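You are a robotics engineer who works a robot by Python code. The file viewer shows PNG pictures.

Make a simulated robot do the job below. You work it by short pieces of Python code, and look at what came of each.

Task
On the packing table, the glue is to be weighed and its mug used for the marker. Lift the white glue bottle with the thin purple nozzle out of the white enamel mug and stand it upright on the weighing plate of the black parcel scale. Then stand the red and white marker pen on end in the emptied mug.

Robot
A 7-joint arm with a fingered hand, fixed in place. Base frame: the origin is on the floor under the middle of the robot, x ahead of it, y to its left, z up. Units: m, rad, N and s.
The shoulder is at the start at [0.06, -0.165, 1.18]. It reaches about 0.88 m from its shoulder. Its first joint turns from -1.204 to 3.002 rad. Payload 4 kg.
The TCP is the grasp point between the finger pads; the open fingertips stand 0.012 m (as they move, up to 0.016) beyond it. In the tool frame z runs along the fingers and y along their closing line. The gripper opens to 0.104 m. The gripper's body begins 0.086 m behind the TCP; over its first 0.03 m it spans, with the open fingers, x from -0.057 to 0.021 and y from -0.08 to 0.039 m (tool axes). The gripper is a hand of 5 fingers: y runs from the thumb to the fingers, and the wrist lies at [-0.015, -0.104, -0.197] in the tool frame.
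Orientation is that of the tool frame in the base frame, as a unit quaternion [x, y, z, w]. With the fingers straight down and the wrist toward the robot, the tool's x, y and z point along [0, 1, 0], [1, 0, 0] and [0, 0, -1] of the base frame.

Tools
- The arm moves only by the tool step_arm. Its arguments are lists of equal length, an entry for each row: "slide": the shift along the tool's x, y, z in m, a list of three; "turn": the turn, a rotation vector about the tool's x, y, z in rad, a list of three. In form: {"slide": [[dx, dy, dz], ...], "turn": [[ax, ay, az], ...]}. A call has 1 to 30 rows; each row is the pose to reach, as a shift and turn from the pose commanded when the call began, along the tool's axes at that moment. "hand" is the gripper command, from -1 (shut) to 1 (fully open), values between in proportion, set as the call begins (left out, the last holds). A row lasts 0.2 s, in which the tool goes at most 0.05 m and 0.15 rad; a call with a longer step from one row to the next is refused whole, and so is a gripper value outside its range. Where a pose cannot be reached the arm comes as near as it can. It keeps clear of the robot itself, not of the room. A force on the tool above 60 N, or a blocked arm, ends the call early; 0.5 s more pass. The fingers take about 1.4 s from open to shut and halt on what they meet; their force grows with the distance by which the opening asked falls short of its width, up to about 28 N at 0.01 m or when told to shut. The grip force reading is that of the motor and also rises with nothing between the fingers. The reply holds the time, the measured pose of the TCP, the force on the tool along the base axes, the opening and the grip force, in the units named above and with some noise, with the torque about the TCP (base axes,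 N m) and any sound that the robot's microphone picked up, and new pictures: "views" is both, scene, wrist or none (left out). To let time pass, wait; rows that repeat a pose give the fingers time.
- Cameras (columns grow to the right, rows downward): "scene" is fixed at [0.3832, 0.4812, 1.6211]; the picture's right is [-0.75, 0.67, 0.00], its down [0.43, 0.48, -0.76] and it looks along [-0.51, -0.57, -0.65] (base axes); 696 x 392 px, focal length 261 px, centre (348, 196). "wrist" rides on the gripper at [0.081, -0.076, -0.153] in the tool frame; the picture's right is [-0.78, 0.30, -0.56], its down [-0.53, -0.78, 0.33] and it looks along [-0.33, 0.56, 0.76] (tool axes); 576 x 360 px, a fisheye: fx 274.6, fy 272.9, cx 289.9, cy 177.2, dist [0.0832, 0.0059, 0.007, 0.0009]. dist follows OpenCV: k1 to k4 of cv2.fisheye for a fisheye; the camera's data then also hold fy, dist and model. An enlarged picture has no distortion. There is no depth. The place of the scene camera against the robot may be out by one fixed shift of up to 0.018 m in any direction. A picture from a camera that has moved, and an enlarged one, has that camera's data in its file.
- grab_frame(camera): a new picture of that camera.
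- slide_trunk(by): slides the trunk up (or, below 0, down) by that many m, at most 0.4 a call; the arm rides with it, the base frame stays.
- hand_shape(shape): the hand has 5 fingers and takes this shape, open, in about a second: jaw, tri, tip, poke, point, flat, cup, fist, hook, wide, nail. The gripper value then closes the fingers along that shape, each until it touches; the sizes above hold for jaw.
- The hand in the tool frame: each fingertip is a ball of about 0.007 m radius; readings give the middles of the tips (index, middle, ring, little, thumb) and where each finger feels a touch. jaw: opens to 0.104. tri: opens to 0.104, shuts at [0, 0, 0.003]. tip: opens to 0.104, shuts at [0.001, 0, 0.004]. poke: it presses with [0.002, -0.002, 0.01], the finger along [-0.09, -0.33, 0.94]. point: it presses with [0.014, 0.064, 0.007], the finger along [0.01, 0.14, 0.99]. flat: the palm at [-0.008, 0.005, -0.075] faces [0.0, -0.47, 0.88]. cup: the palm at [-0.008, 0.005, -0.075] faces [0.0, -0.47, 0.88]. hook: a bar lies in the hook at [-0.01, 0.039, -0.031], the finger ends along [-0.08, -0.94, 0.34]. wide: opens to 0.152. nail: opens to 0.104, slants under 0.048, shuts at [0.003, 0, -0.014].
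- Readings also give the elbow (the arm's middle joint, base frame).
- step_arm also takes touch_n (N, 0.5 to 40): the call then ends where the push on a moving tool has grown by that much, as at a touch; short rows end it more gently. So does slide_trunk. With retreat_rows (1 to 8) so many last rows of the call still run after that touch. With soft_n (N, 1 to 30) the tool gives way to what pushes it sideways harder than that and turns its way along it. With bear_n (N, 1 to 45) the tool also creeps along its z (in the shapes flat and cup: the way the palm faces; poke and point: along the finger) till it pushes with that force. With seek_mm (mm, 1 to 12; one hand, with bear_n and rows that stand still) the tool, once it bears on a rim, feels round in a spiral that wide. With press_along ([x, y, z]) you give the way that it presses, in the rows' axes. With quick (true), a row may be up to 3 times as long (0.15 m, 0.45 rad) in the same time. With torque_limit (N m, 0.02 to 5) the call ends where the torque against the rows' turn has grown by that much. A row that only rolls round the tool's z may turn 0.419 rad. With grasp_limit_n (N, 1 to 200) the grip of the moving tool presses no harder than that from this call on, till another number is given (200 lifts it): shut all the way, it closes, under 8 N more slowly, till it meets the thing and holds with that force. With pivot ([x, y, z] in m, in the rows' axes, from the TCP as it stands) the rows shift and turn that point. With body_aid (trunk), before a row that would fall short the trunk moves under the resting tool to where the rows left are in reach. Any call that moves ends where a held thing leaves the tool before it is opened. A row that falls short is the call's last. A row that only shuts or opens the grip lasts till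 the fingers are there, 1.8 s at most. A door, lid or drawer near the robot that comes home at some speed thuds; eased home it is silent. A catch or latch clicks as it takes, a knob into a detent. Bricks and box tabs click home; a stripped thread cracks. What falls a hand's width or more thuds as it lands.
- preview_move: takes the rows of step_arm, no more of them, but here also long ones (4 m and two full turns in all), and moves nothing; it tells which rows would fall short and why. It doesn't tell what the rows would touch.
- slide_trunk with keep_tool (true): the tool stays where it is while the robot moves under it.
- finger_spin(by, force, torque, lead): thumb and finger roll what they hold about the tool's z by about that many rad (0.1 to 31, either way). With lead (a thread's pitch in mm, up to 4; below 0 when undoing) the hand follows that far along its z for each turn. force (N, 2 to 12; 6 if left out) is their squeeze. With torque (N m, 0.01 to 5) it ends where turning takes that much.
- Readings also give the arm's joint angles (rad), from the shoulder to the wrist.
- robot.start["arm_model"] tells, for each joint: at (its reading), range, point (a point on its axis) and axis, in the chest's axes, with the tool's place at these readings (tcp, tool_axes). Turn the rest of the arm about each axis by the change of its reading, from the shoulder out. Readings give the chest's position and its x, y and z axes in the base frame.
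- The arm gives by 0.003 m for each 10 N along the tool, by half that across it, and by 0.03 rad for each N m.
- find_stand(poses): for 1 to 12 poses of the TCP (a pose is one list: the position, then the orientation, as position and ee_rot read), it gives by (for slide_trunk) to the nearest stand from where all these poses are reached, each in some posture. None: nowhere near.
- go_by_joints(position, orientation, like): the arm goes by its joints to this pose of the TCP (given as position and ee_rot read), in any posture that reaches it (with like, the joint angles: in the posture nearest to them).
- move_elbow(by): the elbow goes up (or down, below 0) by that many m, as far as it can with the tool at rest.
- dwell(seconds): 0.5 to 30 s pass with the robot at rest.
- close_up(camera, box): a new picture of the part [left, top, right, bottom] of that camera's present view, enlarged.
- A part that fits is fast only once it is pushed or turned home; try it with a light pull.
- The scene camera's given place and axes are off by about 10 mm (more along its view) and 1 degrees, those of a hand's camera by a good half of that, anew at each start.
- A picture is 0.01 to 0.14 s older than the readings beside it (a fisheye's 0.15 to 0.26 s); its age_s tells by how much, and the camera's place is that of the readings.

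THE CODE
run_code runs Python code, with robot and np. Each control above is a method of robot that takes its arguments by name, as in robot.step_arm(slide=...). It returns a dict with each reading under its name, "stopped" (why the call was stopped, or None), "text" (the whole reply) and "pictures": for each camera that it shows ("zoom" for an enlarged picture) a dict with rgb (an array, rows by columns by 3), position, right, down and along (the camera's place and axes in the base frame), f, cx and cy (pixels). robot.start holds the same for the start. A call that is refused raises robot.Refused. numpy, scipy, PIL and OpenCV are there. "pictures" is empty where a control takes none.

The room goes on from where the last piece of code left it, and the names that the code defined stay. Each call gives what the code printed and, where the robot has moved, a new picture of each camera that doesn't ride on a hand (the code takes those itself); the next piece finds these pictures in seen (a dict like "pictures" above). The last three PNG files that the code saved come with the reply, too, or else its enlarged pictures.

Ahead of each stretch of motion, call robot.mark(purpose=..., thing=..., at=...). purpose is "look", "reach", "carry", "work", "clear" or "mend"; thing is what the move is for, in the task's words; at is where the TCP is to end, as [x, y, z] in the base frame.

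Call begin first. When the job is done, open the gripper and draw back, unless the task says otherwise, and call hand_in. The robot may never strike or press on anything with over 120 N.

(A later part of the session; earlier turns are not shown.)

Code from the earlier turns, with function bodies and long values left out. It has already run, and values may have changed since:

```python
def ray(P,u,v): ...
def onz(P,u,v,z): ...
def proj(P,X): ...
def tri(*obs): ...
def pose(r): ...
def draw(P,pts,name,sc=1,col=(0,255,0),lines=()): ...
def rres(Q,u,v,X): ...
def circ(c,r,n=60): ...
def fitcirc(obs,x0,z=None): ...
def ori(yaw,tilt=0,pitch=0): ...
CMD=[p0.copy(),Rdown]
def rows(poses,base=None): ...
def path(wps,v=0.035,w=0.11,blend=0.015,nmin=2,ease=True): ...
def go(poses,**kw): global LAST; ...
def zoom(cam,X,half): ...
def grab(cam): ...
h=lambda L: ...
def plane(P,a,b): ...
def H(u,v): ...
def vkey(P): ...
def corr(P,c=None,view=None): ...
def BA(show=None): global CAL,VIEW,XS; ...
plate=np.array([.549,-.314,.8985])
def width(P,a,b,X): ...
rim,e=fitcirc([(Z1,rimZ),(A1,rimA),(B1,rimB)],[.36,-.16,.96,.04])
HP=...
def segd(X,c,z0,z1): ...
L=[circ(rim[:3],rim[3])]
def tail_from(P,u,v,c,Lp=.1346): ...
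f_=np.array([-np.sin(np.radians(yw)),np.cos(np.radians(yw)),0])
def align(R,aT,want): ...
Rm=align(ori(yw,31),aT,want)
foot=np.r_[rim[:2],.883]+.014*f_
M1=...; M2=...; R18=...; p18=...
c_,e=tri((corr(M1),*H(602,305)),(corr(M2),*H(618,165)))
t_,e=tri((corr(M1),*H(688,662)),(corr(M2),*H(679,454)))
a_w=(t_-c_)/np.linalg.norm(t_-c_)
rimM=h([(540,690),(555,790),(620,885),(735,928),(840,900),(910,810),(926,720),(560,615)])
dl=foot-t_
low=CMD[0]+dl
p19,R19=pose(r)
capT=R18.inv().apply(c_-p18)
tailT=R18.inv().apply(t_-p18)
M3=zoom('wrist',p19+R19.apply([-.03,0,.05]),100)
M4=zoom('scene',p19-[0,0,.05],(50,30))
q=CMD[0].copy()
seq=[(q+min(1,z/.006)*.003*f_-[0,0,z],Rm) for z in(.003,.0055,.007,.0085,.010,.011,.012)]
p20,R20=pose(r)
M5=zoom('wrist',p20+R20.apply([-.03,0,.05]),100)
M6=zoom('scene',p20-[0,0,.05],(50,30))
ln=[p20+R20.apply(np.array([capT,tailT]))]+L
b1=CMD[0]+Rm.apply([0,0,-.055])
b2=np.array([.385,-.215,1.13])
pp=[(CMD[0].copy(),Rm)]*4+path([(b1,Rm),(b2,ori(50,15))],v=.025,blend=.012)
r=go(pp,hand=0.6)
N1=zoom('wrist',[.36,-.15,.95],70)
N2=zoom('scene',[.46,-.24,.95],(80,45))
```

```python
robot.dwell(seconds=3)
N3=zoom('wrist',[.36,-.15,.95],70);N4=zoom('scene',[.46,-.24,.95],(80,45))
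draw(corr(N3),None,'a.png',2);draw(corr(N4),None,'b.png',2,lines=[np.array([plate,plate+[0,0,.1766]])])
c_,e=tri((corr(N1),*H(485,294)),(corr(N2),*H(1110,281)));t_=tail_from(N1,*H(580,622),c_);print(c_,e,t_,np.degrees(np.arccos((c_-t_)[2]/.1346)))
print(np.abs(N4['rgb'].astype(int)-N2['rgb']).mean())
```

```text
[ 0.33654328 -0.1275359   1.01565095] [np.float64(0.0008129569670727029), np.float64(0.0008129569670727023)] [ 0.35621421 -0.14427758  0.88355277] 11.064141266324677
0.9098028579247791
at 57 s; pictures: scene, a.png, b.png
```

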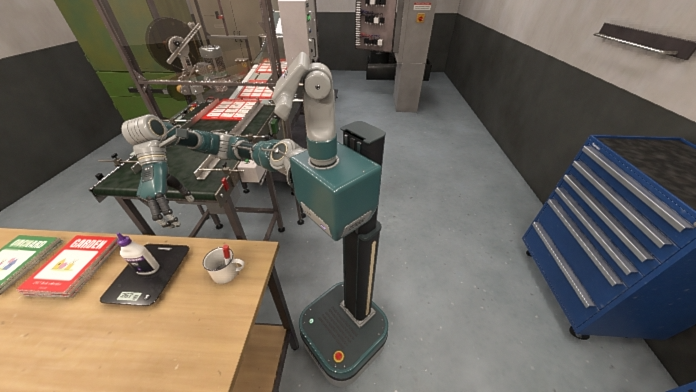

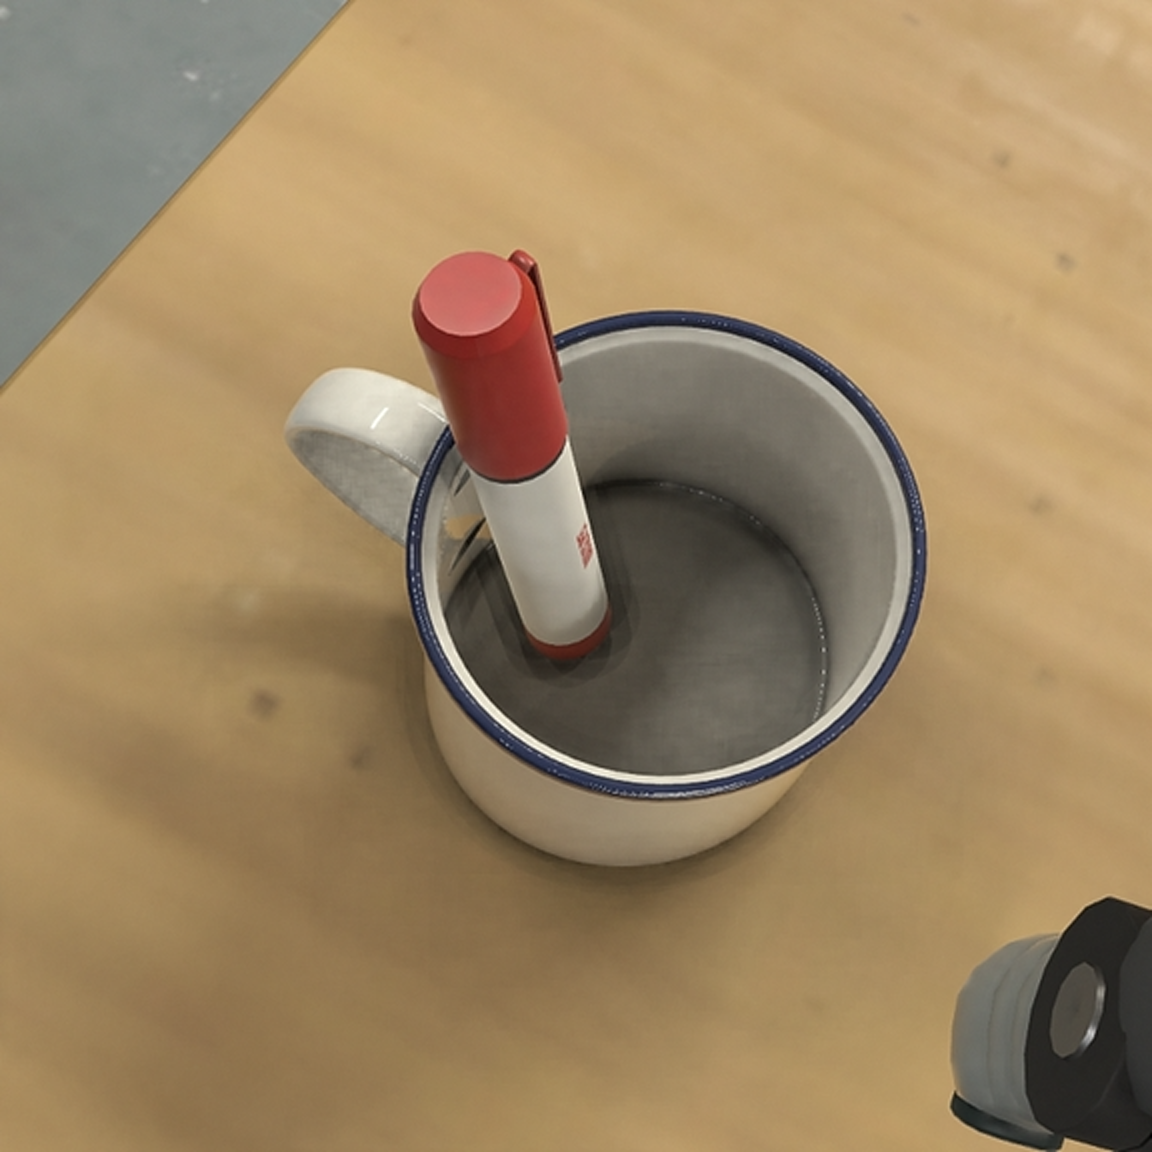

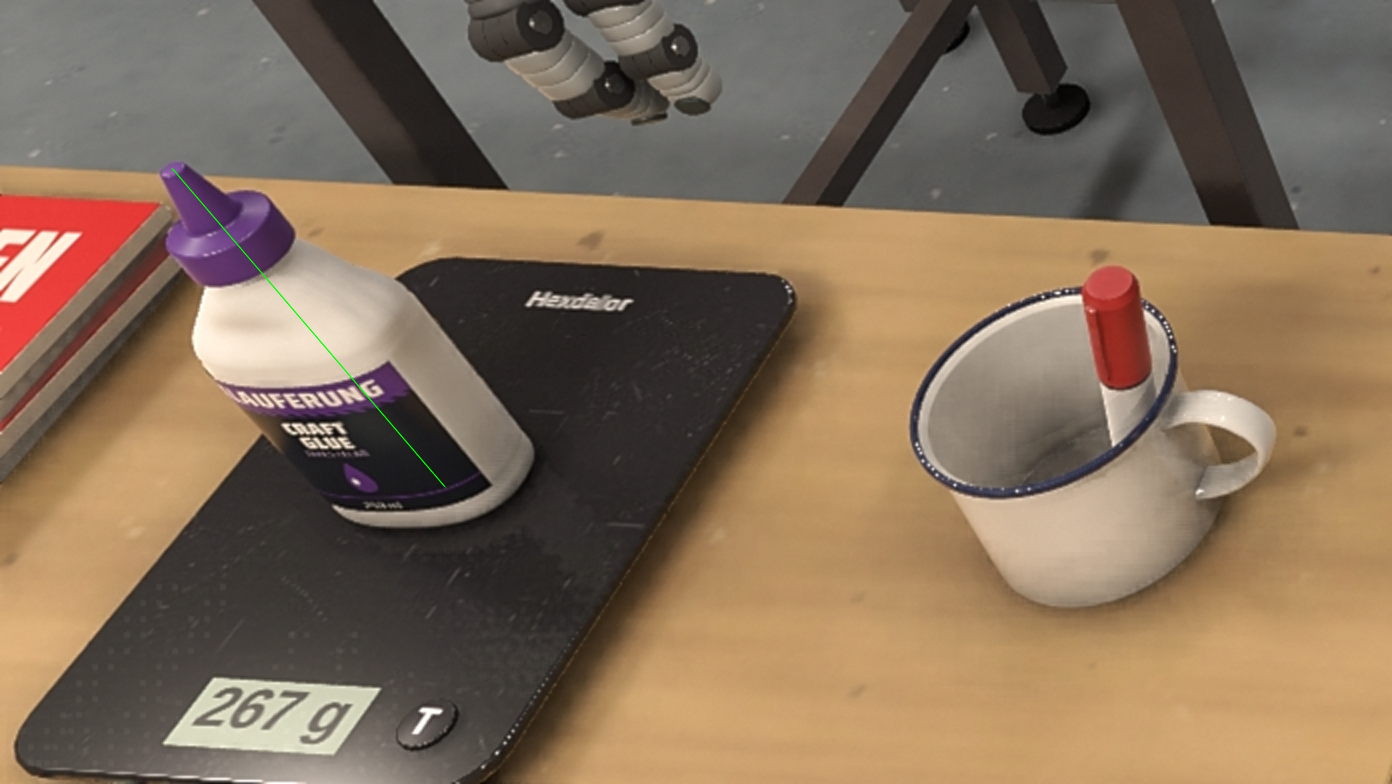

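Request:
hand_in()

```text
Handed in.
```

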